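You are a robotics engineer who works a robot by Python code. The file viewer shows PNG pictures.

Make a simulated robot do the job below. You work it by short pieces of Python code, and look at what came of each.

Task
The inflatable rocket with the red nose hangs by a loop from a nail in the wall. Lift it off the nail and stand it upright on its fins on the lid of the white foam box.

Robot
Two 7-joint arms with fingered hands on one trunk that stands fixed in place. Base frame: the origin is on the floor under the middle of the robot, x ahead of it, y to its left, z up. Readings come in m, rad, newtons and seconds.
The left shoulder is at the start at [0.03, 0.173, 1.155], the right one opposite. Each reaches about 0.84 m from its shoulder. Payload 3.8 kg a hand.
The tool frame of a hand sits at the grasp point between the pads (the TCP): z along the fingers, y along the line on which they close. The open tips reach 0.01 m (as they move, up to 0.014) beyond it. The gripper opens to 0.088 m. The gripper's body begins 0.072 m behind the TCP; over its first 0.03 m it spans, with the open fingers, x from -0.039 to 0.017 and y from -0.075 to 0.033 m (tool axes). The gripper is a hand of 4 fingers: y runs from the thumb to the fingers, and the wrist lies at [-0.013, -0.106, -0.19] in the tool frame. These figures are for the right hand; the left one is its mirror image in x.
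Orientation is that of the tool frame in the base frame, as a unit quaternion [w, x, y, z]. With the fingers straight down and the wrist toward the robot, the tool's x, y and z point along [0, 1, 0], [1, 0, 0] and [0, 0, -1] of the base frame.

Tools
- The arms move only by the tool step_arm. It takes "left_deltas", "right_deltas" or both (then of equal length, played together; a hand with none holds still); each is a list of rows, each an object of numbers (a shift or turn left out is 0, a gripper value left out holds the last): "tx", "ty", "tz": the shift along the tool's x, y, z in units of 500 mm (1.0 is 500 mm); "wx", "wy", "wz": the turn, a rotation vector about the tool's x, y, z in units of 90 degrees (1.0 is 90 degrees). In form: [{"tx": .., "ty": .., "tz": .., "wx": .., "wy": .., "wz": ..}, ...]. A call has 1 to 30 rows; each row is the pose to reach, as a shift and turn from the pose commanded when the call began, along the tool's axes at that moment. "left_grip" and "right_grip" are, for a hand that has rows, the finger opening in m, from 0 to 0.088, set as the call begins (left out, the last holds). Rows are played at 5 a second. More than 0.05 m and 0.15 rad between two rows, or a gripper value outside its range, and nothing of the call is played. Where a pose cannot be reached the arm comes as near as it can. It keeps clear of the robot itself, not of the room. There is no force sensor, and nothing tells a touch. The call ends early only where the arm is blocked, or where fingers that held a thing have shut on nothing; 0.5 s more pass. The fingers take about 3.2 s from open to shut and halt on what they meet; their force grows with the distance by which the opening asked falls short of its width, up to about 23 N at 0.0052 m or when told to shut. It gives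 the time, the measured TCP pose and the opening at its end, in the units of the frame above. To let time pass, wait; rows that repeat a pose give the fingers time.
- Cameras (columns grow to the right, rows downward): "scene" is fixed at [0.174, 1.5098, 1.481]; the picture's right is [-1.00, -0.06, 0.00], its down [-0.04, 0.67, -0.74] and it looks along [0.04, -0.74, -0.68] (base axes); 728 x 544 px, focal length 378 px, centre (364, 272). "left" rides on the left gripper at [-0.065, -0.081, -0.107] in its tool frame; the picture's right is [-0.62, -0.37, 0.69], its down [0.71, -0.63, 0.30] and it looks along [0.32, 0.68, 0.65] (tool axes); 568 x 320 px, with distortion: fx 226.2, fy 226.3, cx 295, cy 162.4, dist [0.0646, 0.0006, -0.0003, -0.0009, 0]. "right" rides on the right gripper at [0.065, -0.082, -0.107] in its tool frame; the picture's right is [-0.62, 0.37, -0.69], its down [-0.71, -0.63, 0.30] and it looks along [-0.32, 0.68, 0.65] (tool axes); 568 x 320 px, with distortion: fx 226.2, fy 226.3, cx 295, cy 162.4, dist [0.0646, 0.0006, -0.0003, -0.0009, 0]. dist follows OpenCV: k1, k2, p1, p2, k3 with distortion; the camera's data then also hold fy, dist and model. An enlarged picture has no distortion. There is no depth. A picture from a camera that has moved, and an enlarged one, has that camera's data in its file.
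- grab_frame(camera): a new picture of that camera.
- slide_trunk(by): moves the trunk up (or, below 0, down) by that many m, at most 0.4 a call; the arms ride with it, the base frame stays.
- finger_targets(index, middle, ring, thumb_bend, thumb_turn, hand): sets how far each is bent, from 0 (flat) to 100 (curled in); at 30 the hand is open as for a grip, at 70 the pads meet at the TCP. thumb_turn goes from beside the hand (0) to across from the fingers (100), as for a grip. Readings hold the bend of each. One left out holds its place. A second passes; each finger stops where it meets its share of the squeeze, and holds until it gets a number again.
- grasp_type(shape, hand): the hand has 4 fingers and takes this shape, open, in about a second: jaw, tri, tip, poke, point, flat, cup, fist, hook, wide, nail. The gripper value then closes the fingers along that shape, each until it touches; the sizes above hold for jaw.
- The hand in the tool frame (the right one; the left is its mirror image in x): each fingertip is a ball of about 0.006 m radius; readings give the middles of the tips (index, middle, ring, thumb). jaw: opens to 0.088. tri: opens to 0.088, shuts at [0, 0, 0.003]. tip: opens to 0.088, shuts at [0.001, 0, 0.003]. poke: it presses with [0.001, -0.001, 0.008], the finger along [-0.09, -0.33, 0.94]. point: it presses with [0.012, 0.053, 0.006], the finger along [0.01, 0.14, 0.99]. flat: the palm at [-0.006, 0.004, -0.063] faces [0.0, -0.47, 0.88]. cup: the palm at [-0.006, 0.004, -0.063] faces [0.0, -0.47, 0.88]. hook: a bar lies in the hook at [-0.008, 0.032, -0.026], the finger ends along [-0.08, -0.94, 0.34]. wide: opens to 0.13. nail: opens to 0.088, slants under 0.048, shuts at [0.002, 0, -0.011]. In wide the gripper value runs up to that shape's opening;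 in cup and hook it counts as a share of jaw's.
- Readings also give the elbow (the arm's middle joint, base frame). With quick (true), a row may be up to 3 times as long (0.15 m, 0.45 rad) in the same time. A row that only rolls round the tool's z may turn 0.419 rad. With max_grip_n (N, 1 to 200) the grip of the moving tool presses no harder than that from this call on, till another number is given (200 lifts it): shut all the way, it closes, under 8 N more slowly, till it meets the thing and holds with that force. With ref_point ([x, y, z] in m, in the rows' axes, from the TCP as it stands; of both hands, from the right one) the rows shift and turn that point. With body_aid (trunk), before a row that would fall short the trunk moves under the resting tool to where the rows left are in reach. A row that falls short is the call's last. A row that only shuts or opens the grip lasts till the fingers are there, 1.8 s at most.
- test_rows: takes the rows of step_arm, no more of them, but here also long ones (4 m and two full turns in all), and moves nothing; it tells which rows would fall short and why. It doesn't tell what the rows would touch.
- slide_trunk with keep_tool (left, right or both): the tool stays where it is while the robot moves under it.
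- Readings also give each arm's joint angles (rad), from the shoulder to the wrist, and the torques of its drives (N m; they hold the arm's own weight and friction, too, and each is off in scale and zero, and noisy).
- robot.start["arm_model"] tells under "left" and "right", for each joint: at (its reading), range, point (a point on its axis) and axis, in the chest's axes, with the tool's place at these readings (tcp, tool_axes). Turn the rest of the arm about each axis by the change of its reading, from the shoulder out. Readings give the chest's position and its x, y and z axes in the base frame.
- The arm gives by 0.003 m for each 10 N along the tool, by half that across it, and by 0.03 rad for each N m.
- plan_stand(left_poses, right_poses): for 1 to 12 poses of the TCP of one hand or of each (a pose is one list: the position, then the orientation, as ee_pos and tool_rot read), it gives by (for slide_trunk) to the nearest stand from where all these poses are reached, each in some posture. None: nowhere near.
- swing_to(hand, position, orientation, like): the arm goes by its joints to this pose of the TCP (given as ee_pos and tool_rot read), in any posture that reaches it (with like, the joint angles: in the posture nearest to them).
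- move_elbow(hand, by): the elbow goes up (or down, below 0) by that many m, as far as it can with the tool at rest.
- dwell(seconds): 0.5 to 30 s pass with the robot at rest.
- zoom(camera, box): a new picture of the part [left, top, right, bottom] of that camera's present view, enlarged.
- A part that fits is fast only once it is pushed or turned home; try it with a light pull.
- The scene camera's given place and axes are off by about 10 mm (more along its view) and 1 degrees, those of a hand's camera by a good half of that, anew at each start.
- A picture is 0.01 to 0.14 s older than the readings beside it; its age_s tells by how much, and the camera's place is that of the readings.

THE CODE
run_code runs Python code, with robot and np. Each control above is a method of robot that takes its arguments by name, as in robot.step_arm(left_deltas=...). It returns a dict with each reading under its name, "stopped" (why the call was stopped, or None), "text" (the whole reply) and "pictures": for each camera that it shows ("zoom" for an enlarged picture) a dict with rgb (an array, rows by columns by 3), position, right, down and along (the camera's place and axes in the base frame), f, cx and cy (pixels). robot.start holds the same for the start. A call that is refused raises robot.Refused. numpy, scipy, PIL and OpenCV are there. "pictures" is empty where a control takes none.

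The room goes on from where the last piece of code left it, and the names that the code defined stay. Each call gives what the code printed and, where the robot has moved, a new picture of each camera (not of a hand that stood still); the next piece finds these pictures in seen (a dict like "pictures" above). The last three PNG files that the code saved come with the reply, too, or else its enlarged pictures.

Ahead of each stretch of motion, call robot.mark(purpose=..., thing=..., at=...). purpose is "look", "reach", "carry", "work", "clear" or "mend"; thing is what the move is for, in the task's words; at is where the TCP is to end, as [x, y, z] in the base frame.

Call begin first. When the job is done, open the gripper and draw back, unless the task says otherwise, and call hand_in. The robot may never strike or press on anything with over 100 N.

Request:
begin()

```text
The code runs in /workdir/runs/start0.
clock: 0.0
left_ee_pos: [0.3362, 0.3647, 1.0511]
left_tool_rot: [0.0, 0.707, 0.707, 0.0]
left_gripper_width: 0.0875
left_shape: jaw
left_bend: [30.0, 30.0, 30.0, 30.0, 97.0]
left_fingertips: [[-0.005, 0.0493, 0.0018], [0.009, 0.0499, 0.0033], [0.0233, 0.0497, 0.0009], [0.0004, -0.0505, 0.0009]]
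left_joint angles: [0.988, -0.075, 0.297, 2.379, -2.152, -0.229, 1.431]
left_joint torques: [-1.52, -5.58, 1.42, -4.0, 0.14, -0.07, 0.0]
left_elbow: [0.0447, 0.287, 1.4584]
right_ee_pos: [0.4587, 0.0905, 0.9998]
right_tool_rot: [0.0, 0.707, 0.707, 0.0]
right_gripper_width: 0.0876
right_shape: jaw
right_bend: [30.0, 30.0, 30.0, 30.0, 97.0]
right_fingertips: [[0.0047, 0.049, 0.0017], [-0.0084, 0.0504, 0.0038], [-0.0227, 0.05, 0.0005], [-0.0001, -0.0505, 0.0008]]
right_joint angles: [-1.41, 1.15, -1.028, 1.937, 1.004, 0.236, -0.171]
right_joint torques: [-3.11, -11.75, -4.27, -2.79, 0.13, -0.4, -0.14]
right_elbow: [0.1115, 0.0639, 1.3614]
trunk travel left (down, up): [-0.162, 0.428]
chest position: [-0.0001, 0.0005, 1.1541]
chest axes: [[1.0, 0.0002, -0.0002], [-0.0002, 1.0, -0.0002], [0.0002, 0.0002, 1.0]]
at 0 s; pictures: scene, right, left
```

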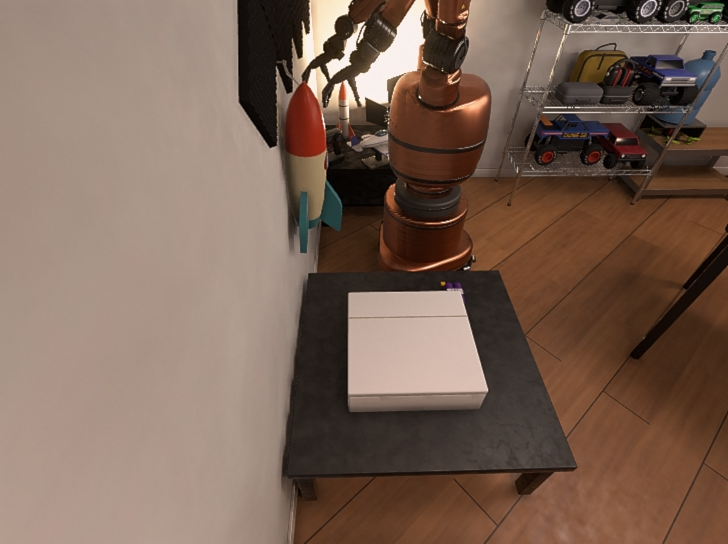

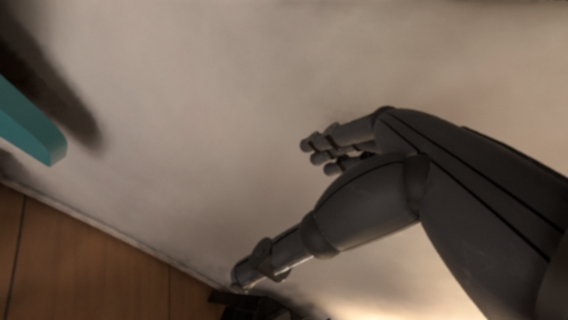

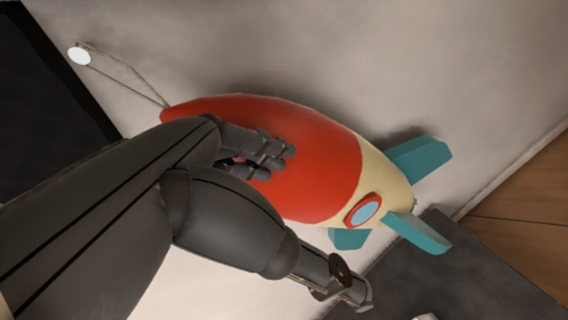

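```python
import json
print(robot.start.keys())
print(json.dumps(robot.start['arm_model']))
for k,p in robot.start['pictures'].items():
    print(k,{a:b for a,b in p.items() if a!='rgb'})
z1=robot.zoom(camera='scene',box=[240,0,440,150])
z2=robot.zoom(camera='scene',box=[240,120,440,270])
z3=robot.zoom(camera='scene',box=[320,260,520,420])
```

```text
dict_keys(['stopped', 'text', 'clock', 'left_ee_pos', 'left_tool_rot', 'left_gripper_width', 'left_shape', 'left_bend', 'left_fingertips', 'left_joint angles', 'left_joint torques', 'left_elbow', 'right_ee_pos', 'right_tool_rot', 'right_gripper_width', 'right_shape', 'right_bend', 'right_fingertips', 'right_joint angles', 'right_joint torques', 'right_elbow', 'trunk travel left (down, up)', 'chest position', 'chest axes', 'pictures', 'arm_model'])
{"left": {"at": [0.98838, -0.07522, 0.29723, 2.37906, -2.15129, -0.22864, 1.43204], "range": [[-2.25147, 2.25147], [-1.46608, 2.05949], [-2.56563, 2.56563], [0.03491, 2.56563], [-2.86234, 2.86234], [-2.00713, 2.00713], [-3.00197, 3.00197]], "point": [[0.0298, 0.119, -0.1483], [0.0298, 0.1732, 0.0003], [0.0258, 0.2006, 0.093], [0.0437, 0.2865, 0.3039], [0.1159, 0.3308, 0.2477], [0.2294, 0.3762, 0.0865], [0.2716, 0.3762, 0.0306]], "axis": [[-0.0002, 0.3427, 0.9394], [-0.8351, 0.5167, -0.1887], [0.0415, -0.2828, -0.9583], [-0.6379, 0.7307, -0.2433], [-0.5612, -0.2246, 0.7966], [0.7909, 0.1383, 0.5962], [-0.6019, -0.0001, 0.7986]], "slides": [false, false, false, false, false, false, false], "tcp": [0.3354, 0.3636, -0.1033], "tool_axes": [[0.0, 1.0, 0.0001], [1.0, 0.0, 0.0001], [0.0001, 0.0001, -1.0]]}, "right": {"at": [-1.4111, 1.15035, -1.02835, 1.93749, 1.00322, 0.23527, -0.17157], "range": [[-2.25147, 2.25147], [-1.46608, 2.05949], [-2.56563, 2.56563], [0.03491, 2.56563], [-2.86234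, 2.86234], [-2.00713, 2.00713], [-3.00197, 3.00197]], "point": [[0.0298, -0.1194, -0.1483], [0.0298, -0.1736, 0.0002], [0.0438, -0.1053, 0.0672], [0.1078, 0.0623, 0.2087], [0.197, 0.0849, 0.1656], [0.3525, 0.0769, 0.0364], [0.3947, 0.0769, -0.0195]], "axis": [[0.0002, 0.3431, -0.9393], [-0.9873, 0.1494, 0.0544], [0.145, 0.7065, 0.6927], [-0.454, 0.6695, -0.5879], [0.7687, -0.0393, -0.6384], [0.1358, 0.9854, 0.1029], [0.6019, 0.0004, -0.7986]], "slides": [false, false, false, false, false, false, false], "tcp": [0.4584, 0.0896, -0.1534], "tool_axes": [[-0.0005, 1.0, 0.0002], [1.0, 0.0005, 0.0001], [0.0001, 0.0002, -1.0]]}}
scene {'position': array([0.174 , 1.5098, 1.481 ]), 'right': array([-0.9982, -0.0597,  0.    ]), 'down': array([-0.0403,  0.6744, -0.7372]), 'along': array([ 0.044 , -0.7359, -0.6756]), 'f': 377.5, 'cx': 364.0, 'cy': 272.0, 'age_s': 0.104}
right {'position': array([0.3787, 0.1539, 1.1065]), 'right': array([ 0.3693, -0.6184,  0.6937]), 'down': array([-0.6307, -0.715 , -0.3015]), 'along': array([ 0.6824, -0.3261, -0.6542]), 'f': 226.2, 'cx': 295.0, 'cy': 162.4, 'fy': 226.3, 'dist': array([ 0.0646,  0.0006, -0.0003, -0.0009,  0.    ]), 'model': 'radial', 'age_s': 0.087}
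left {'position': array([0.2557, 0.3   , 1.1569]), 'right': array([-0.3687, -0.621 , -0.6918]), 'down': array([-0.6305,  0.7138, -0.3049]), 'along': array([ 0.6831,  0.3238, -0.6547]), 'f': 226.2, 'cx': 295.0, 'cy': 162.4, 'fy': 226.3, 'dist': array([ 0.0646,  0.0006, -0.0003, -0.0009,  0.    ]), 'model': 'radial', 'age_s': 0.092}
at 0 s; pictures: 002_zoom.png, 003_zoom.png, 004_zoom.png
```

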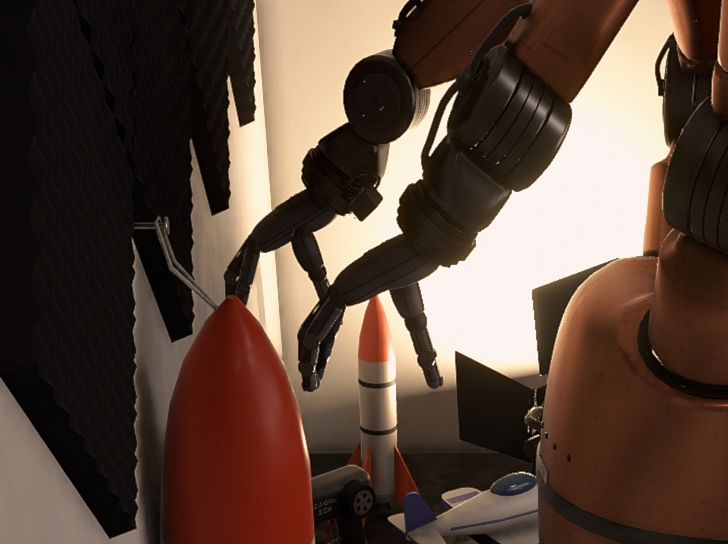

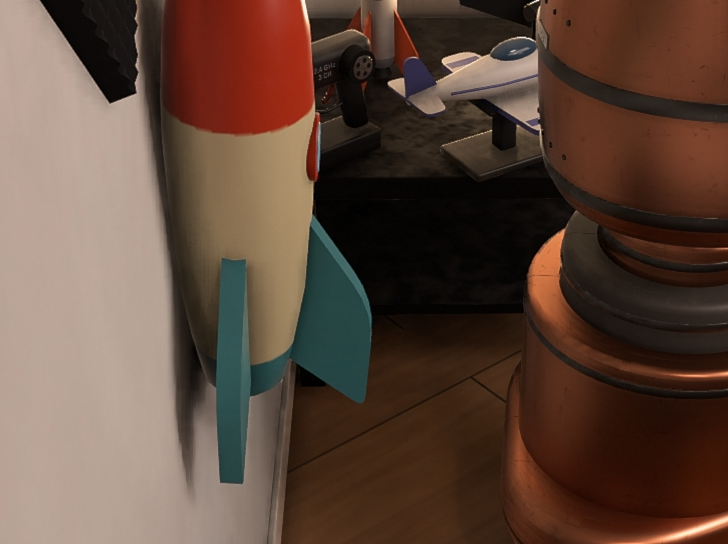

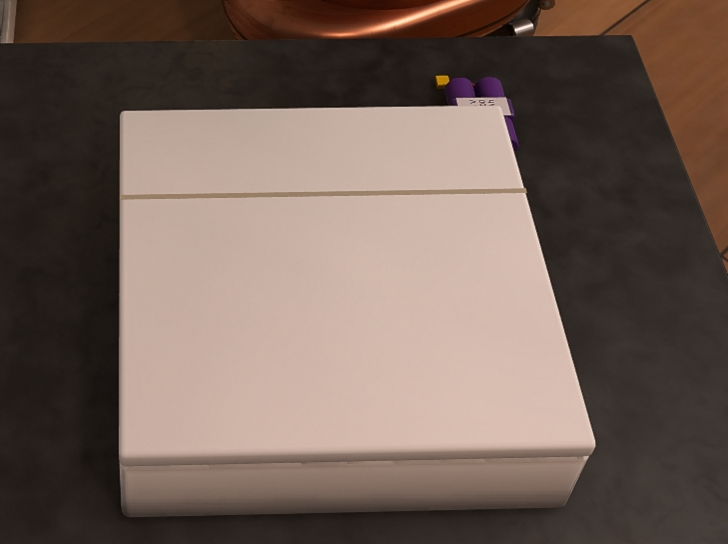

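```python
z4=robot.zoom(camera='scene',box=[260,45,330,100])
z5=robot.zoom(camera='left',box=[50,20,210,140])
z6=robot.zoom(camera='left',box=[280,100,500,280])
for z in (z4,z5,z6):
    p=z['pictures']['zoom'];print(p['rgb'].shape,{a:b for a,b in p.items() if a!='rgb'})
```

```text
(544, 728, 3) {'position': array([0.174 , 1.5098, 1.481 ]), 'right': array([-0.9982, -0.0597,  0.    ]), 'down': array([-0.0403,  0.6744, -0.7372]), 'along': array([ 0.044 , -0.7359, -0.6756]), 'f': 3733.5, 'cx': 1046.5, 'cy': 2245.2, 'age_s': 0.104}
(319, 568, 3) {'position': array([0.2557, 0.3   , 1.1569]), 'right': array([-0.3687, -0.621 , -0.6918]), 'down': array([-0.6305,  0.7138, -0.3049]), 'along': array([ 0.6831,  0.3238, -0.6547]), 'f': 618.0, 'cx': 708.9, 'cy': 376.0, 'age_s': 0.092}
(319, 568, 3) {'position': array([0.2557, 0.3   , 1.1569]), 'right': array([-0.3687, -0.621 , -0.6918]), 'down': array([-0.6305,  0.7138, -0.3049]), 'along': array([ 0.6831,  0.3238, -0.6547]), 'f': 406.4, 'cx': 121.5, 'cy': 111.3, 'age_s': 0.092}
at 0 s; pictures: 005_zoom.png, 006_zoom.png, 007_zoom.png
```

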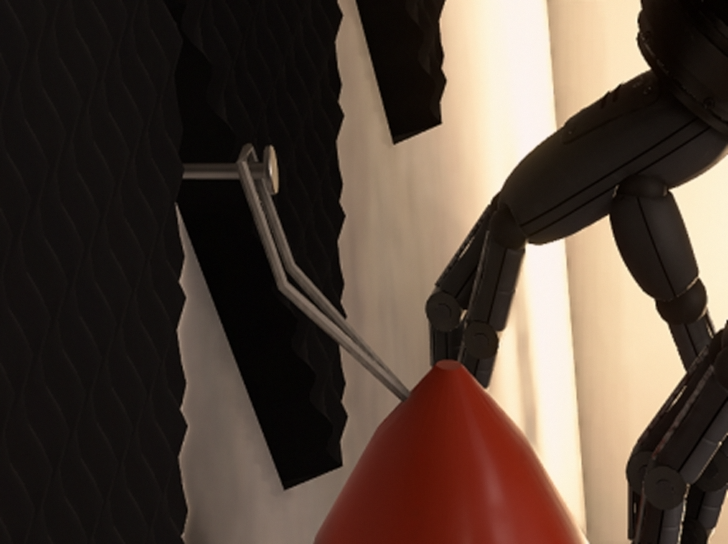

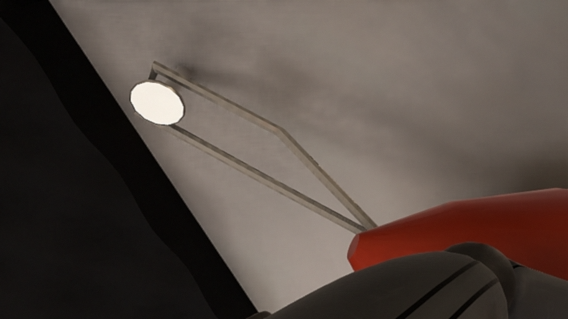

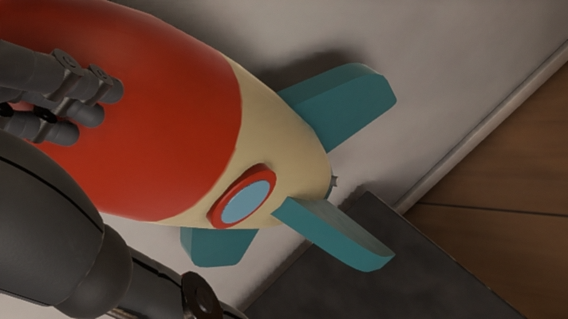

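```python
import cv2
from PIL import Image
from scipy.spatial.transform import Rotation as Rot
def ray(p,u,v):
    if 'dist' in p and p.get('dist') is not None:
        K=np.array([[p['f'],0,p['cx']],[0,p.get('fy',p['f']),p['cy']],[0,0,1.]])
        x,y=cv2.undistortPoints(np.array([[[u,v]]],float),K,np.array(p['dist']))[0,0]
    else:
        x,y=(u-p['cx'])/p['f'],(v-p['cy'])/p['f']
    d=p['along']+x*p['right']+y*p['down']
    return np.array(p['position']),d/np.linalg.norm(d)
def proj(p,X):
    d=np.array(X)-p['position'];x,y=d@p['right']/(d@p['along']),d@p['down']/(d@p['along'])
    if 'dist' in p and p.get('dist') is not None:
        k1,k2,p1,p2,k3=p['dist'];r=x*x+y*y
        s=1+k1*r+k2*r*r+k3*r**3
        x,y=x*s+2*p1*x*y+p2*(r+2*x*x),y*s+p1*(r+2*y*y)+2*p2*x*y
    return np.array([p['cx']+p['f']*x,p['cy']+p.get('fy',p['f'])*y]).T
def tri(*rs):
    A=np.zeros((3,3));b=np.zeros(3)
    for o,d in rs:
        M=np.eye(3)-np.outer(d,d);A+=M;b+=M@o
    X=np.linalg.solve(A,b)
    return X.round(4),[round(float(np.linalg.norm(np.cross(X-o,d))),4) for o,d in rs]
def onp(r,ax,val):
    o,d=r;return (o+d*(val-o[ax])/d[ax]).round(4)
Z=lambda z:z['pictures']['zoom']
S=robot.start['pictures']['scene'];L0=robot.start['pictures']['left'];R0=robot.start['pictures']['right']
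print('nail head',tri(ray(Z(z4),273,170),ray(Z(z5),157,103)))
print('nose',tri(ray(Z(z4),449,364),ray(Z(z5),353,250)))
print('loop base',tri(ray(Z(z4),408,396),ray(Z(z5),368,231)))
print('loop kink -y',tri(ray(Z(z4),292,270),ray(Z(z5),281,131)))
print('loop top -y',tri(ray(Z(z4),249,147),ray(Z(z5),155,66)))
print('front fin tip',tri(ray(Z(z2),362,403),ray(Z(z6),390,257)))
print('front fin top',tri(ray(Z(z2),313,217),ray(Z(z6),273,215)))
print('window',tri(ray(Z(z2),320,148),ray(Z(z6),246,201)))
print('+y fin tip',tri(ray(Z(z2),242,483),ray(Z(z6),237,265)))
# fingertips check
for h in ('left','right'):
    s=robot.start;q=s[h+'_tool_rot'];Rm=Rot.from_quat([*q[1:],q[0]]).as_matrix()
    T=np.array(s[h+'_fingertips'])@Rm.T+s[h+'_ee_pos']
    print(h,T.round(3),proj(Z(z1),T).round(1),proj(s['pictures'][h],T).round(1))
z7=robot.zoom(camera='right',box=[0,40,240,320])
z8=robot.zoom(camera='left',box=[340,160,568,320])
z9=robot.zoom(camera='scene',box=[260,250,620,520])
```

```text
nail head (array([0.4549, 0.3826, 1.1896]), [0.0181, 0.0181])
nose (array([0.4089, 0.3749, 1.1425]), [0.0148, 0.0148])
loop base (array([0.4222, 0.376 , 1.1366]), [0.0123, 0.0123])
loop kink -y (array([0.4534, 0.3738, 1.1638]), [0.0165, 0.0165])
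loop top -y (array([0.4627, 0.377 , 1.1934]), [0.0186, 0.0186])
front fin tip (array([0.34  , 0.3716, 0.6397]), [0.006, 0.006])
front fin top (array([0.3702, 0.3829, 0.8574]), [0.0017, 0.0017])
window (array([0.3616, 0.3733, 0.9212]), [0.0026, 0.0026])
+y fin tip (array([0.4333, 0.5191, 0.6491]), [0.0009, 0.0009])
left [[0.386 0.36  1.049]
 [0.386 0.374 1.048]
 [0.386 0.388 1.05 ]
 [0.286 0.365 1.05 ]] [[281.  430.6]
 [277.9 438.7]
 [275.2 442.4]
 [399.1 434.6]] [[281.7 154.3]
 [272.4 166.9]
 [260.1 178.4]
 [341.2 286.9]]
right [[0.508 0.095 0.998]
 [0.509 0.082 0.996]
 [0.509 0.068 0.999]
 [0.408 0.09  0.999]] [[204.7 380.8]
 [206.  378.4]
 [208.7 370.2]
 [303.2 380.2]] [[306.1 153.9]
 [314.5 165.4]
 [327.6 176.8]
 [244.2 285.5]]
at 0 s; pictures: 008_zoom.png, 009_zoom.png, 010_zoom.png
```

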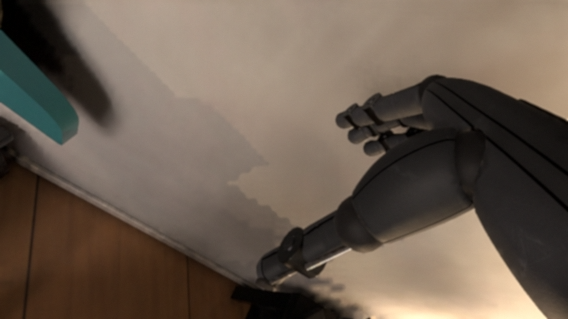

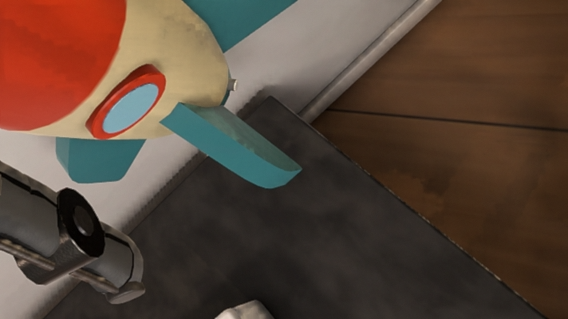

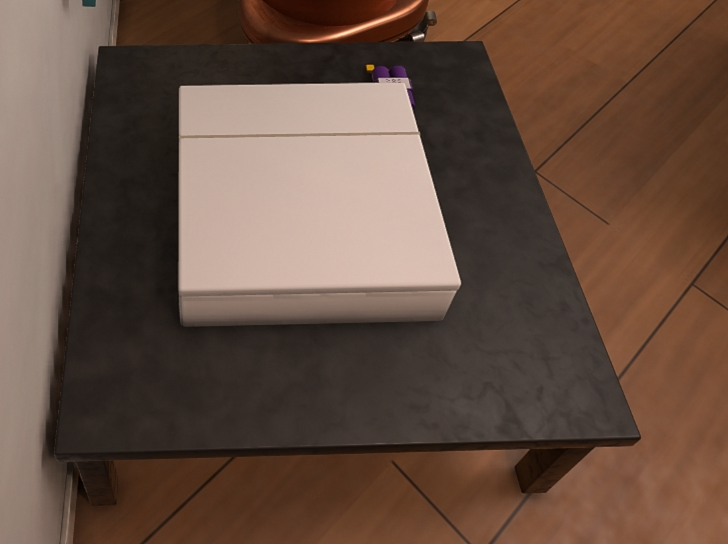

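```python
from PIL import ImageDraw
def Rof(q): return Rot.from_quat([*q[1:],q[0]]).as_matrix()
def tips(s,h): return np.array(s[h+'_fingertips'])@Rof(s[h+'_tool_rot']).T+s[h+'_ee_pos']
def show(p,pts,name,cam=None,gain=1.0,gamma=1.0,scale=1,r=3):
    a=(np.clip((p['rgb']/255.*gain),0,1)**gamma*255).astype(np.uint8)
    im=Image.fromarray(a);im=im.resize((im.width*scale,im.height*scale),Image.LANCZOS);d=ImageDraw.Draw(im)
    q=dict(p); 
    if cam: q.update(cam)
    for X in pts:
        u,v=proj(q,X)*scale;d.ellipse([u-r,v-r,u+r,v+r],outline=(0,255,0))
    im.save(name)
za=robot.zoom(camera='scene',box=[290,55,370,115])
zb=robot.zoom(camera='left',box=[200,110,400,320])
zc=robot.zoom(camera='right',box=[200,100,400,310])
s=robot.start
show(Z(za),np.r_[tips(s,'left'),tips(s,'right')],'a.png',gamma=0.55)
show(Z(zb),tips(s,'left'),'b.png',gamma=0.7,scale=2)
show(Z(zc),tips(s,'right'),'c.png',gamma=0.7,scale=2)
```

```text
at 0 s; pictures: a.png, b.png, c.png
```

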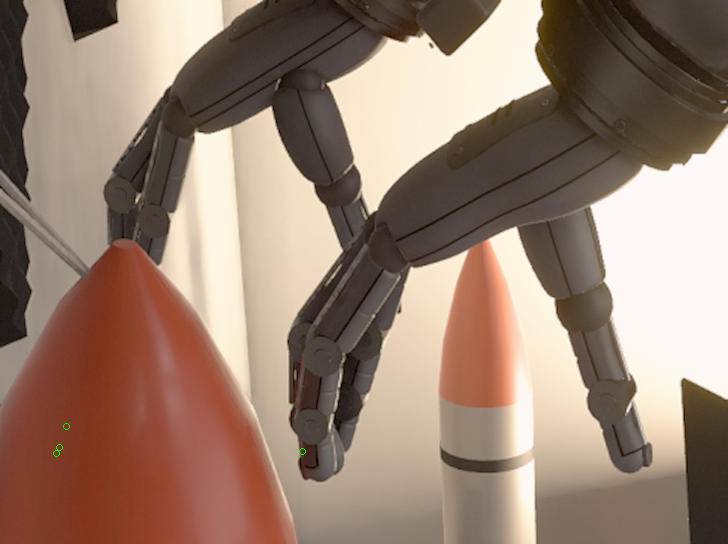

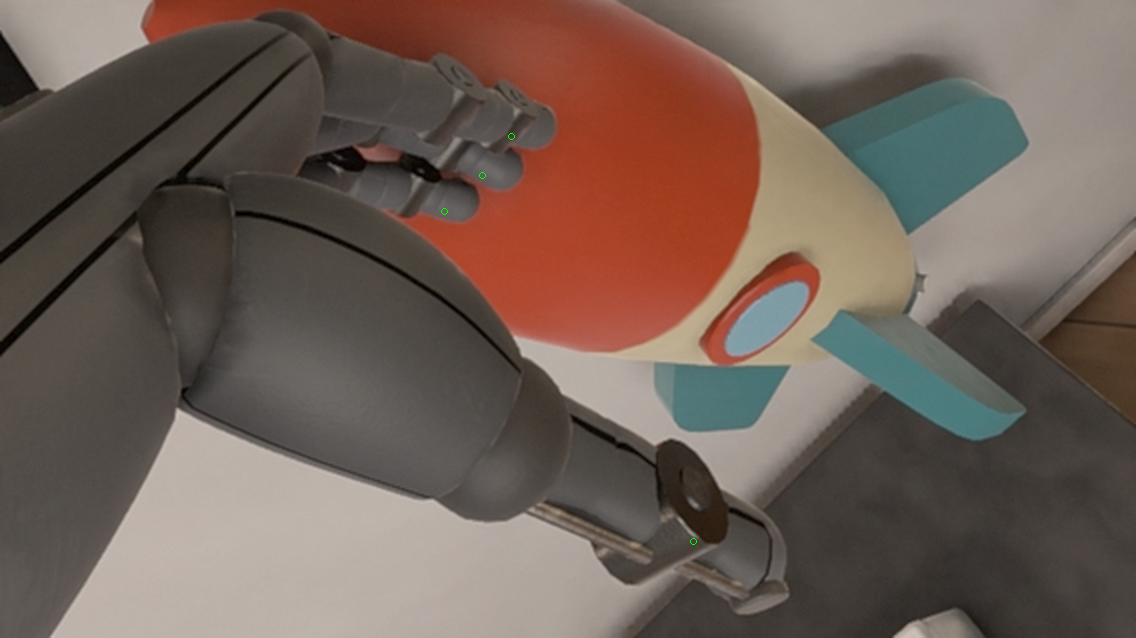

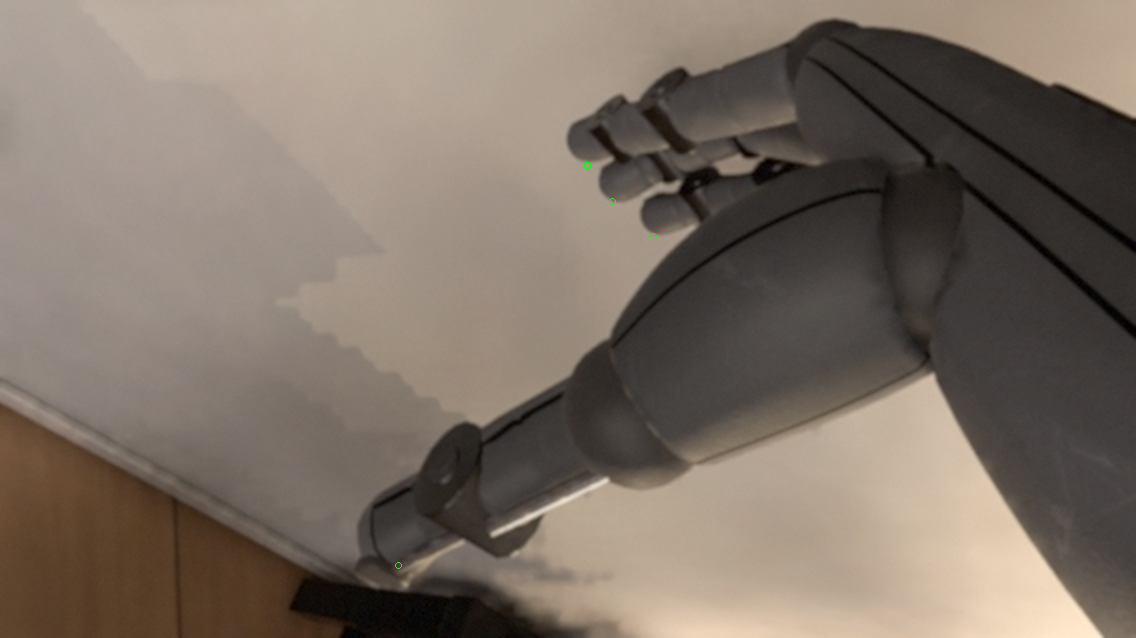

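```python
from scipy.optimize import least_squares
def adj(p,c,Rt=None):
    # c: 3 pos (in camera axes), 3 rot (in camera axes)
    B=np.array([p['right'],p['down'],p['along']]).T
    U,_,Vt=np.linalg.svd(B);B=U@Vt
    B2=B@Rot.from_rotvec(c[3:]).as_matrix()
    q=dict(p);q['position']=np.array(p['position'])+B@c[:3];q['right'],q['down'],q['along']=B2.T
    return q
TL,TR=tips(s,'left'),tips(s,'right')
known=[('s',Z(za),TL[3],(627,455),4),('s',Z(za),TL[2],(318,462),5),('s',Z(za),TR[3],(338,432),14),
('l',Z(zb),TL[0],(266.5,63.5),2),('l',Z(zb),TL[1],(250.5,84),2),('l',Z(zb),TL[2],(228.5,100),2),('l',Z(zb),TL[3],(375,277),6),
('r',Z(zc),TR[0],(295,69.5),2),('r',Z(zc),TR[1],(310.5,90),2),('r',Z(zc),TR[2],(331,106.5),2),('r',Z(zc),TR[3],(197,265),6)]
obs={'nail':[('s',Z(z4),(273,170),3),('l',Z(z5),(157,103),1)],
'nose':[('s',Z(z4),(449,364),3),('l',Z(z5),(353,250),2)],
'loopbase':[('s',Z(z4),(408,396),10),('l',Z(z5),(370,233),8)],
'kink':[('s',Z(z4),(292,268),6),('l',Z(z5),(281,131),2)],
'ltop':[('s',Z(z4),(249,147),5),('l',Z(z5),(155,66),2)],
'ffin':[('s',Z(z2),(362,403),4),('l',Z(z6),(390,257),4)],
'ffintop':[('s',Z(z2),(313,217),6),('l',Z(z6),(280,207),6)],
'win':[('s',Z(z2),(320,148),4),('l',Z(z6),(246,201),2)],
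'yfin':[('s',Z(z2),(242,483),2),('l',Z(z6),(237,265),3)],
't1':[('s',Z(z9),(100,46),1),('l',Z(z8),(271,96),1.5)],
't2':[('s',Z(z9),(483,41.5),1)],'t3':[('s',Z(z9),(640,438),1)],'t4':[('s',Z(z9),(55,453),1)],
'b1':[('s',Z(z3),(121,111),2),('l',Z(z8),(250,301),5)],
'b2':[('s',Z(z3),(501,106),2)],'b3':[('s',Z(z3),(596,446),2)],'b4':[('s',Z(z3),(120,456),2)],
}
names=list(obs)
def init(n):
    o=obs[n]
    if len(o)>1: return tri(*[ray(p,*uv) for _,p,uv,_ in o])[0]
    return onp(ray(o[0][1],*o[0][2]),2,0.4 if n[0]=='t' else 0.55)
def unpack(x):
    return {'s':x[:6],'l':x[6:12],'r':x[12:18]},{n:x[18+3*i:21+3*i] for i,n in enumerate(names)}
def res(x):
    C,P=unpack(x);r=[]
    r+=list(C['s']/[.01,.01,.02,.0175,.0175,.0175])
    for k in 'lr': r+=list(C[k]/[.005,.005,.008,.01,.01,.01])
    for k,p,X,uv,sg in known: r+=list((proj(adj(p,C[k]),X)-uv)/sg)
    for n in names:
        for k,p,uv,sg in obs[n]: r+=list((proj(adj(p,C[k]),P[n])-uv)/sg)
    for t in 'tb':
        Q=[P[t+str(i)] for i in (1,2,3,4)]
        r+=[(q[2]-Q[0][2])/.0005 for q in Q[1:]]
        r+=list((Q[0]+Q[2]-Q[1]-Q[3])[:2]/.0005)
        r+=[(Q[1]-Q[0])@(Q[3]-Q[0])/.0002]
    return np.array(r)
def solve():
    global names,C,P,sol
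    names=list(obs)
    x0=np.r_[np.zeros(18),np.concatenate([init(n) for n in names])]
    sol=least_squares(res,x0,loss='soft_l1',f_scale=2,x_scale=0.01)
    C,P=unpack(sol.x);cov=np.linalg.inv(sol.jac.T@sol.jac);sC,sP=unpack(np.sqrt(np.diag(cov)))
    print('cost',sol.cost)
    for k in C: print(k,C[k].round(4),sC[k].round(4))
    for n in names: print(n,P[n].round(4),sP[n].round(4))
solve()
print(res(sol.x).round(1))
```

```text
cost 28.155552082626684
s [-0.0095  0.0013 -0.0083 -0.0346 -0.0088 -0.018 ] [0.0095 0.007  0.0123 0.0052 0.0065 0.0066]
l [-0.0053  0.0025  0.0079 -0.0001 -0.0002  0.0021] [0.0014 0.0014 0.0019 0.0073 0.0072 0.0086]
r [-0.0006  0.0058  0.0028 -0.002  -0.0036 -0.0013] [0.0017 0.0018 0.003  0.0095 0.0093 0.0094]
nail [0.4821 0.4035 1.1714] [0.0021 0.0017 0.0015]
nose [0.439  0.4002 1.1212] [0.0017 0.0014 0.0011]
loopbase [0.4523 0.4006 1.1152] [0.0032 0.003  0.0021]
kink [0.4825 0.3949 1.1444] [0.0025 0.0017 0.0014]
ltop [0.4898 0.397  1.1749] [0.0024 0.0018 0.0016]
ffin [0.3604 0.3876 0.5844] [0.0037 0.0059 0.0085]
ffintop [0.3968 0.3948 0.8086] [0.0043 0.0053 0.0068]
win [0.388  0.3936 0.8797] [0.0023 0.0024 0.0041]
yfin [0.4557 0.546  0.6044] [0.0033 0.0055 0.0069]
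t1 [0.5044 0.3717 0.3311] [0.0041 0.0069 0.0111]
t2 [-0.3218  0.2859  0.3312] [0.0096 0.0104 0.0111]
t3 [-0.4052  1.0905  0.3311] [0.0133 0.0104 0.0111]
t4 [0.4209 1.1763 0.3311] [0.0076 0.0093 0.0111]
b1 [0.3088 0.5607 0.4289] [0.0035 0.0075 0.0103]
b2 [-0.1132  0.5168  0.4289] [0.0068 0.0087 0.0103]
b3 [-0.1557  0.9262  0.4289] [0.009  0.0087 0.0103]
b4 [0.2662 0.9701 0.4289] [0.0061 0.0079 0.0103]
[-0.9  0.1 -0.4 -2.  -0.5 -1.  -1.1  0.5  1.  -0.  -0.   0.2 -0.1  1.2
  0.4 -0.2 -0.4 -0.1 -0.  -0.4 -0.5  1.3  3.2 -8.8 -0.5 -0.5 -0.1 -0.3
  0.9  1.1 -0.7 -0.1  0.7  0.4 -0.5 -0.6 -0.5  0.2  0.6  0.4 -0.  -0.
  0.   0.   0.1  0.5 -0.2 -0.2 -0.3 -0.9  0.5  0.6 -0.  -0.3  0.1  0.1
 -0.   0.1 -0.  -0.  -0.2 -0.   0.1  0.1 -0.1 -0.   0.   0.  -0.6 -0.3
  0.2  0.2  0.1  0.  -0.1 -0.1  0.3  0.3  0.1  0.1 -0.9  0.   0.6  0.2
 -0.3 -0.4  0.4  0.1 -0.4 -0.6 -0.1 -0.   0.1  0.1 -0.  -0.1  0.1 -0.1
 -0.1  0.2 -0.1 -0.   0.   0.  -0.   0.  -0.  -0. ]
at 0 s; pictures: none, as the robot has not moved
```

```python
known[2]=('s',Z(za),TL[0],(338,430),8)
solve()
zd=robot.zoom(camera='scene',box=[272,54,312,90])
ze=robot.zoom(camera='left',box=[55,30,175,115])
show(Z(zd),[],'a.png',gamma=0.6,scale=2)
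show(Z(ze),[],'b.png',gamma=0.8,scale=2)
```

```text
cost 10.658717314947811
s [-0.0025 -0.0007 -0.0139 -0.0381 -0.013  -0.0235] [0.0088 0.0068 0.0122 0.005  0.0061 0.0064]
l [-0.0054  0.0024  0.0083 -0.0011  0.0006  0.0009] [0.0014 0.0014 0.0019 0.0073 0.0072 0.0085]
r [-0.0006  0.0058  0.0028 -0.002  -0.0036 -0.0013] [0.0017 0.0018 0.003  0.0095 0.0093 0.0094]
nail [0.4834 0.4043 1.1711] [0.002  0.0016 0.0015]
nose [0.44   0.4009 1.1207] [0.0016 0.0013 0.0011]
loopbase [0.4535 0.4014 1.1147] [0.0031 0.003  0.0021]
kink [0.4839 0.3957 1.144 ] [0.0024 0.0016 0.0013]
ltop [0.4912 0.3978 1.1747] [0.0024 0.0018 0.0016]
ffin [0.3609 0.3879 0.5804] [0.0037 0.0059 0.0085]
ffintop [0.3976 0.3952 0.8063] [0.0044 0.0053 0.0069]
win [0.3887 0.3941 0.8779] [0.0023 0.0024 0.004 ]
yfin [0.4558 0.5472 0.6005] [0.0033 0.0055 0.0069]
t1 [0.5064 0.3718 0.3239] [0.0041 0.007  0.011 ]
t2 [-0.3268  0.2792  0.3239] [0.0095 0.0102 0.011 ]
t3 [-0.4166  1.0885  0.3239] [0.0129 0.0104 0.011 ]
t4 [0.4165 1.1811 0.3239] [0.0074 0.0092 0.011 ]
b1 [0.3078 0.5617 0.4243] [0.0035 0.0075 0.0102]
b2 [-0.117   0.5143  0.4243] [0.0067 0.0086 0.0102]
b3 [-0.1628  0.9252  0.4243] [0.0088 0.0086 0.0102]
b4 [0.2619 0.9726 0.4243] [0.0059 0.0079 0.0102]
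at 0 s; pictures: a.png, b.png
```

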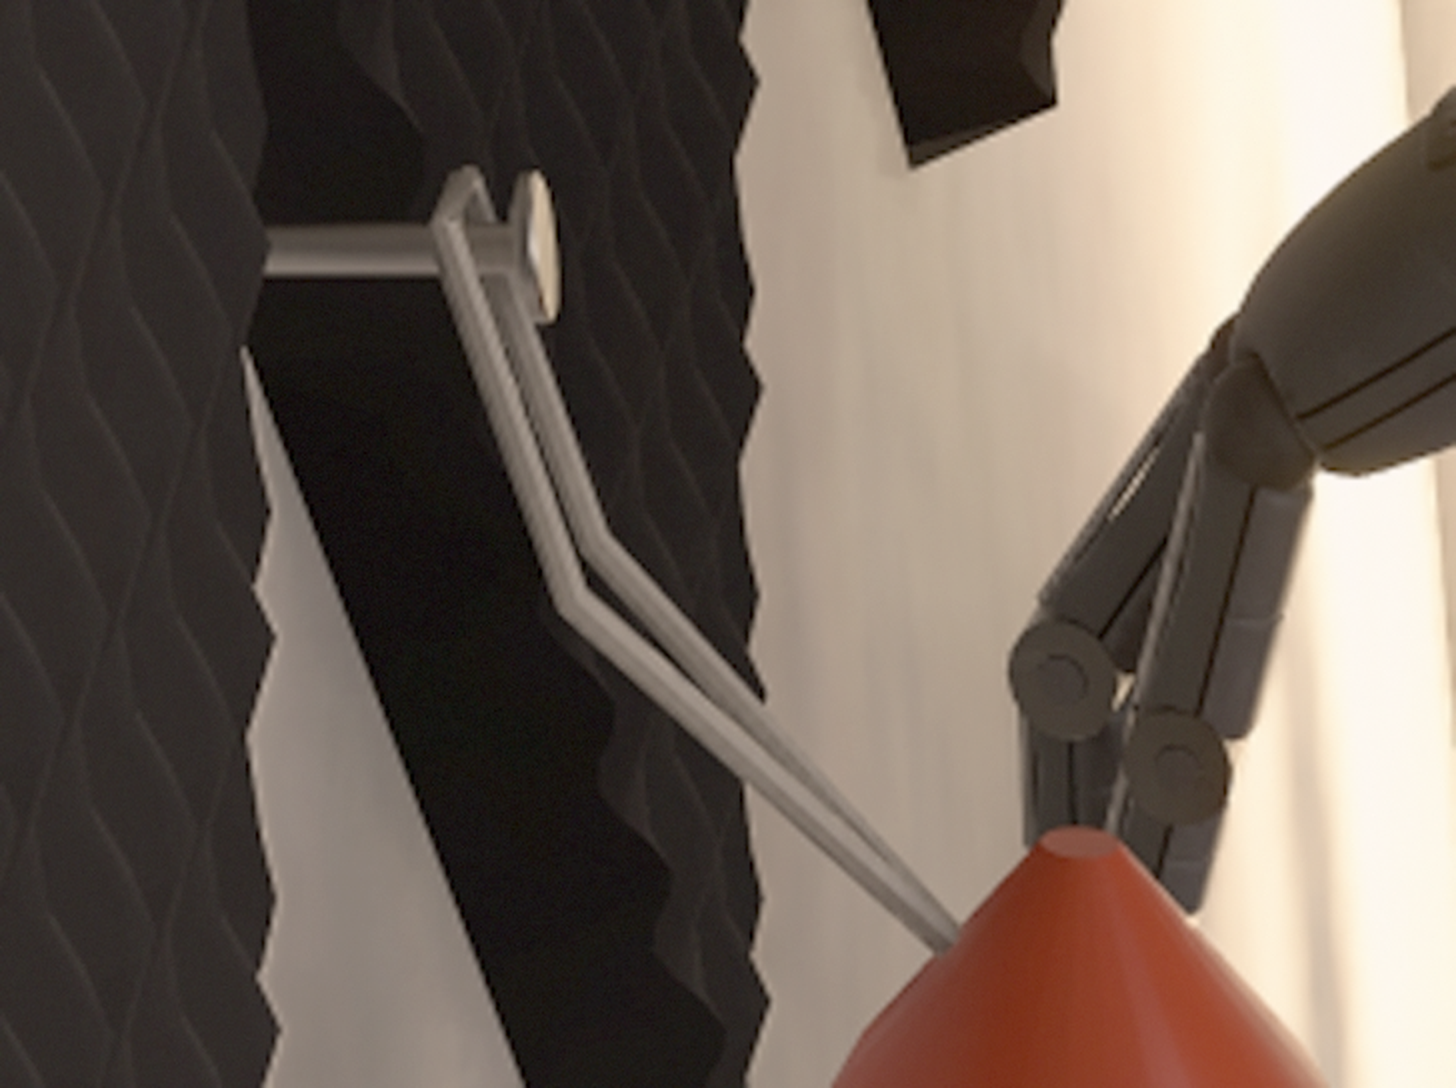

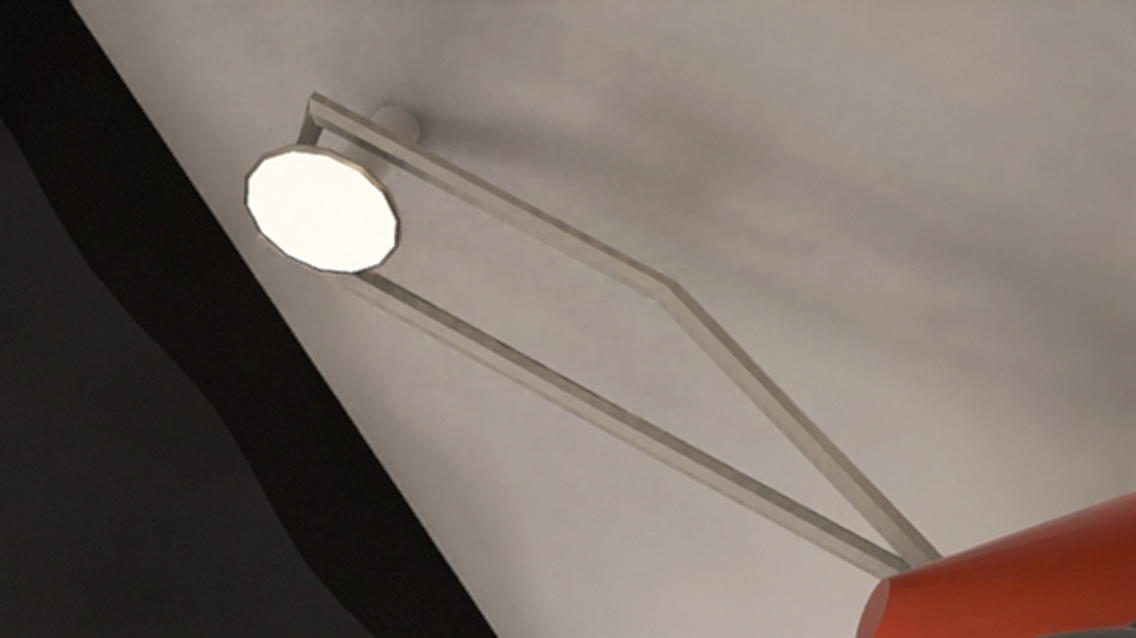

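```python
obs['nail']=[('s',Z(zd),(271.5,123),2),('l',Z(ze),(161,105.5),0.7)]
obs['nose']=[('s',Z(zd),(540,421),2),('l',Z(z5),(353,250),2)]
obs['kink']=[('s',Z(zd),(298,272),4),('l',Z(ze),(333,145),1.5)]
obs['ltop']=[('s',Z(zd),(235,88),4),('l',Z(ze),(158.5,53),1.5)]
obs['kink2']=[('s',Z(zd),(286,301),3),('l',Z(ze),(302,208),12)]
solve()
cs=lambda p:adj(p,C['s']);cl=lambda p:adj(p,C['l']);cr=lambda p:adj(p,C['r'])
ey=P['t4']-P['t1'];ey[2]=0;ey/=np.linalg.norm(ey);ez=np.array([0,0,1.]);ex=np.cross(ey,ez)
W=np.array([ex,ey,ez]).T;N=P['nail'].copy()
print('wall yaw',np.degrees(np.arctan2(ex[1],ex[0])))
w=lambda X:((np.array(X)-N)@W).round(4)
def onw(r,ax,val):
    o,d=r;o=(o-N)@W;d=d@W;return (o+d*(val-o[ax])/d[ax]).round(4)
for n in names: print(n,w(P[n]))
print('head rim');
for uv in [(246,175),(246,203),(266,235),(304,262),(340,273),(377,266),(399,228),(384,193),(350,164),(300,149),(265,155)]:
    q=onw(ray(cl(Z(ze)),uv[0]/2,uv[1]/2),0,0);print(q,np.hypot(q[1],q[2]).round(4))
print('nail base',onw(ray(cl(Z(ze)),397/2,124/2),1,0))
print('ltop2',onw(ray(cs(Z(zd)),223,111),1,0.008),'kink2',onw(ray(cs(Z(zd)),286,301),1,0.01))
for uv,x in [((365,284),0.006),((480,348),0.003),((604,416),0.0),((750,493),-0.015)]:
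    print('+y side',onw(ray(cl(Z(ze)),uv[0]/2,uv[1]/2),0,x))
for uv,x in [((317,106),0.007),((490,197),0.0035),((666,290),0.0),((790,420),-0.015)]:
    print('-y side',onw(ray(cl(Z(ze)),uv[0]/2,uv[1]/2),0,x))
zf=robot.zoom(camera='scene',box=[250,72,370,172])
zg=robot.zoom(camera='scene',box=[250,160,370,260])
show(Z(zf),[],'a.png',gamma=0.6,scale=2)
show(Z(zg),[],'b.png',gamma=0.6,scale=2)
```

```text
cost 11.05121261682896
s [-0.0027 -0.0006 -0.0137 -0.0379 -0.0129 -0.0234] [0.0088 0.0068 0.0121 0.005  0.0061 0.0064]
l [-0.0054  0.0023  0.0082 -0.0014  0.0001  0.0012] [0.0013 0.0014 0.0018 0.0073 0.0071 0.0085]
r [-0.0006  0.0058  0.0028 -0.002  -0.0036 -0.0013] [0.0017 0.0018 0.003  0.0095 0.0093 0.0094]
nail [0.4832 0.4042 1.1711] [0.0019 0.0016 0.0014]
nose [0.44   0.4009 1.1208] [0.0015 0.0013 0.0011]
loopbase [0.4535 0.4014 1.1147] [0.0031 0.003  0.0021]
kink [0.484  0.396  1.1443] [0.002  0.0014 0.0013]
ltop [0.491  0.3975 1.1747] [0.0021 0.0016 0.0015]
ffin [0.3608 0.3881 0.5807] [0.0037 0.0059 0.0085]
ffintop [0.3976 0.3953 0.8064] [0.0044 0.0053 0.0069]
win [0.3887 0.3942 0.878 ] [0.0023 0.0024 0.004 ]
yfin [0.4558 0.5474 0.6008] [0.0033 0.0055 0.0068]
t1 [0.5062 0.3722 0.3245] [0.0041 0.0069 0.0109]
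t2 [-0.3264  0.2798  0.3245] [0.0095 0.0102 0.0109]
t3 [-0.416   1.0886  0.3245] [0.0129 0.0103 0.0109]
t4 [0.4165 1.1811 0.3245] [0.0074 0.0092 0.0109]
b1 [0.3078 0.5619 0.4247] [0.0035 0.0074 0.0102]
b2 [-0.1167  0.5146  0.4247] [0.0067 0.0086 0.0102]
b3 [-0.1625  0.9254  0.4247] [0.0087 0.0086 0.0102]
b4 [0.262  0.9727 0.4247] [0.0059 0.0079 0.0102]
kink2 [0.4824 0.4124 1.1438] [0.002  0.0029 0.0015]
wall yaw 6.3303402097066845
nail [0. 0. 0.]
nose [-0.0434  0.0014 -0.0502]
loopbase [-0.0299  0.0005 -0.0564]
kink [-0.0002 -0.0082 -0.0268]
ltop [ 0.007  -0.0075  0.0036]
ffin [-0.1234 -0.0025 -0.5904]
ffintop [-0.0861  0.0006 -0.3646]
win [-0.0951  0.0005 -0.2931]
yfin [-0.0115  0.1454 -0.5703]
t1 [ 0.0194 -0.0344 -0.8465]
t2 [-0.8184 -0.0344 -0.8465]
t3 [-0.8183  0.7794 -0.8466]
t4 [ 0.0194  0.7795 -0.8466]
b1 [-0.157   0.1761 -0.7464]
b2 [-0.5841  0.1759 -0.7464]
b3 [-0.5843  0.5892 -0.7464]
b4 [-0.1572  0.5894 -0.7464]
kink2 [ 0.0001  0.0082 -0.0272]
head rim
[ 0.     -0.0001  0.0058] 0.0058
[0.     0.0025 0.0051] 0.0057
[0.     0.0047 0.003 ] 0.0056
[ 0.      0.0056 -0.0002] 0.0056
[ 0.      0.0051 -0.0028] 0.0058
[ 0.      0.0028 -0.0051] 0.0058
[ 0.     -0.0018 -0.0056] 0.0059
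[ 0.     -0.0044 -0.0036] 0.0057
[ 0.     -0.0056 -0.0006] 0.0056
[ 0.     -0.0048  0.003 ] 0.0057
[ 0.     -0.0027  0.0051] 0.0058
nail base [0.0435 0.     0.    ]
ltop2 [0.0071 0.008  0.0042] kink2 [-0.0002  0.01   -0.0267]
+y side [ 0.006   0.0071 -0.0045]
+y side [ 0.003   0.0074 -0.0148]
+y side [ 0.      0.0077 -0.0264]
+y side [-0.015   0.0039 -0.0397]
-y side [ 0.007  -0.0075  0.0036]
-y side [ 0.0035 -0.0079 -0.0108]
-y side [ 0.     -0.0082 -0.0267]
-y side [-0.015  -0.0055 -0.04  ]
at 0 s; pictures: a.png, b.png
```

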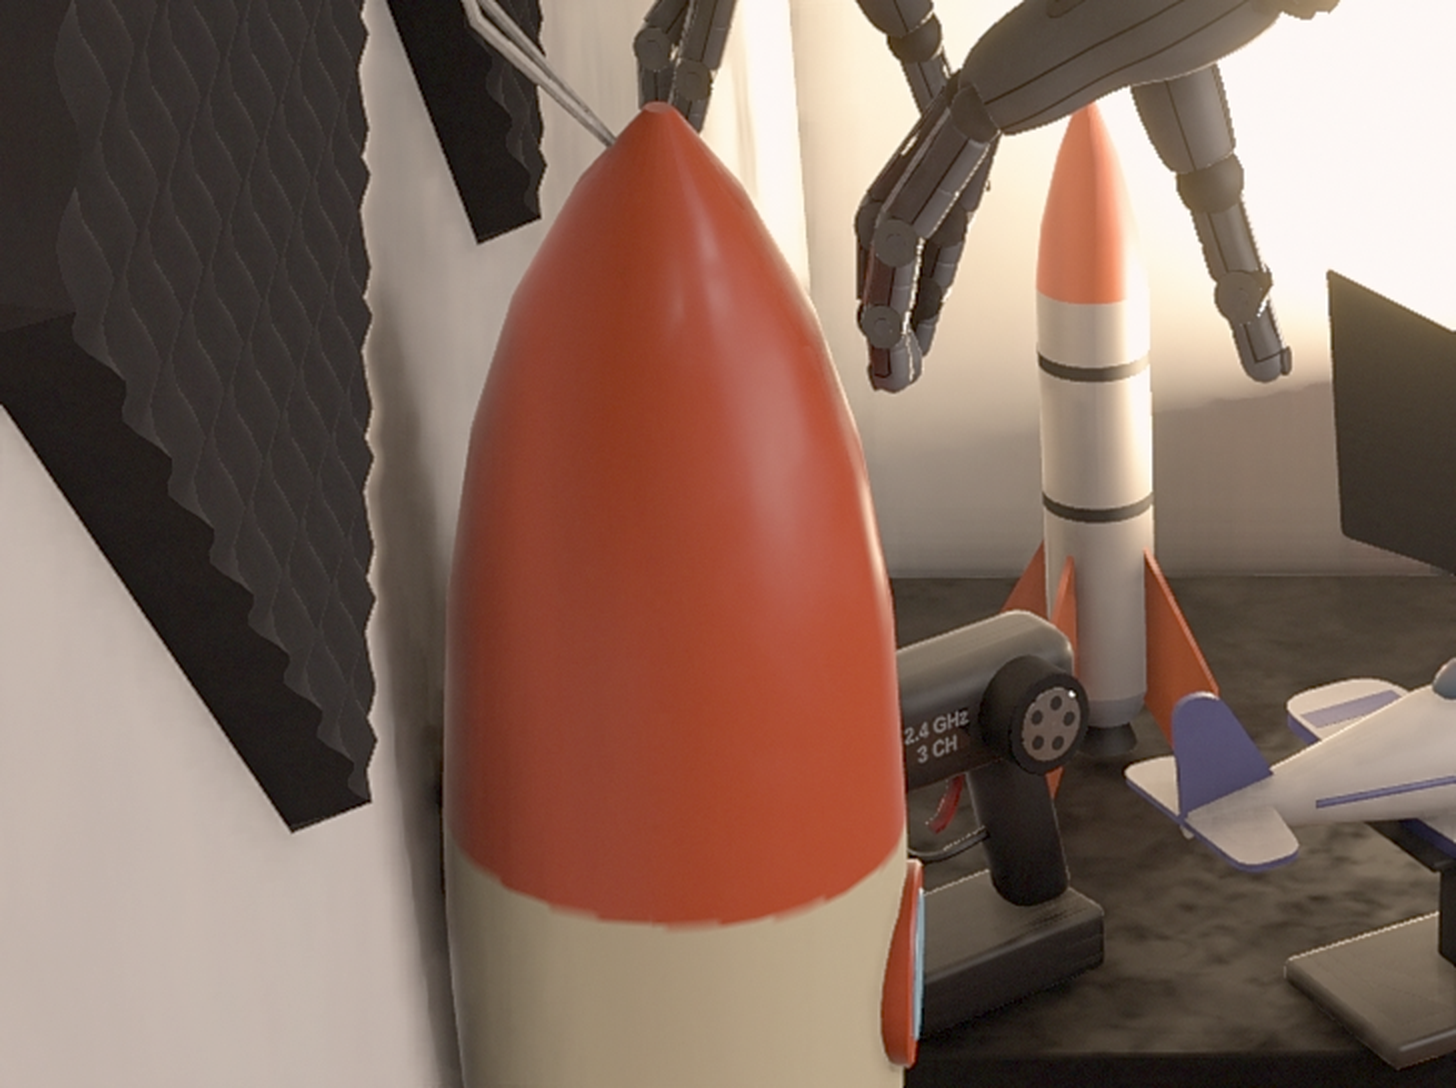

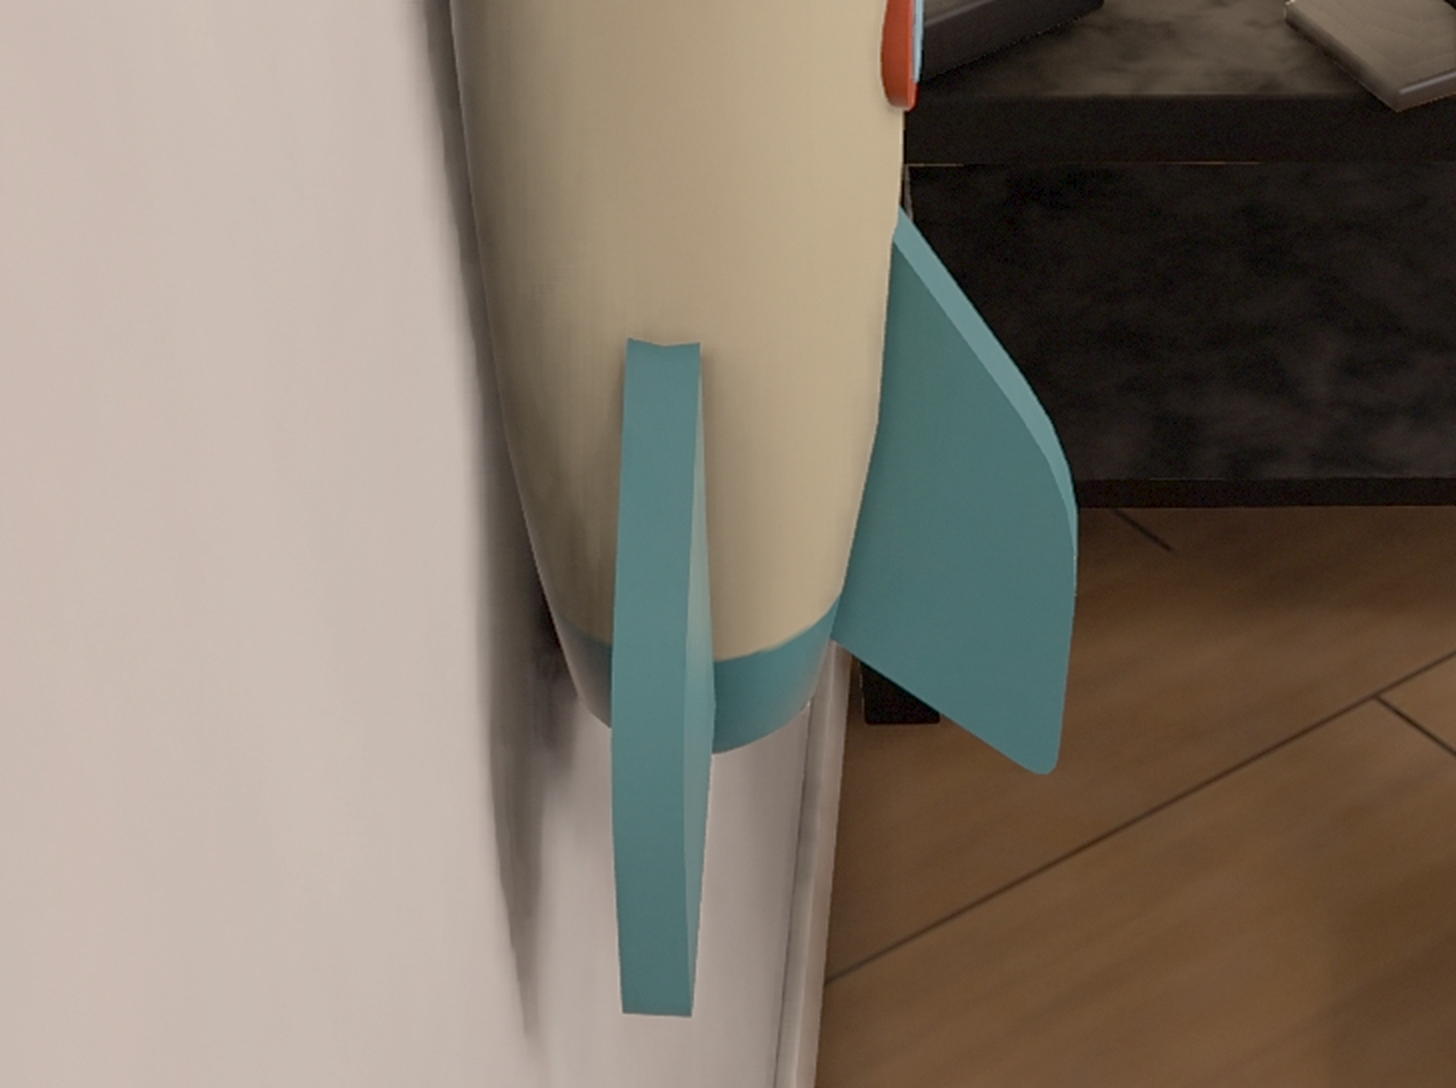

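```python
zh=robot.zoom(camera='left',box=[150,70,400,240])
zi=robot.zoom(camera='left',box=[310,125,470,265])
zj=robot.zoom(camera='right',box=[0,65,130,185])
show(Z(zh),[],'a.png',gamma=0.7,scale=2)
show(Z(zi),[],'b.png',gamma=0.7,scale=2)
show(Z(zj),[],'c.png',gamma=0.7,scale=2)
```

```text
at 0 s; pictures: a.png, b.png, c.png
```

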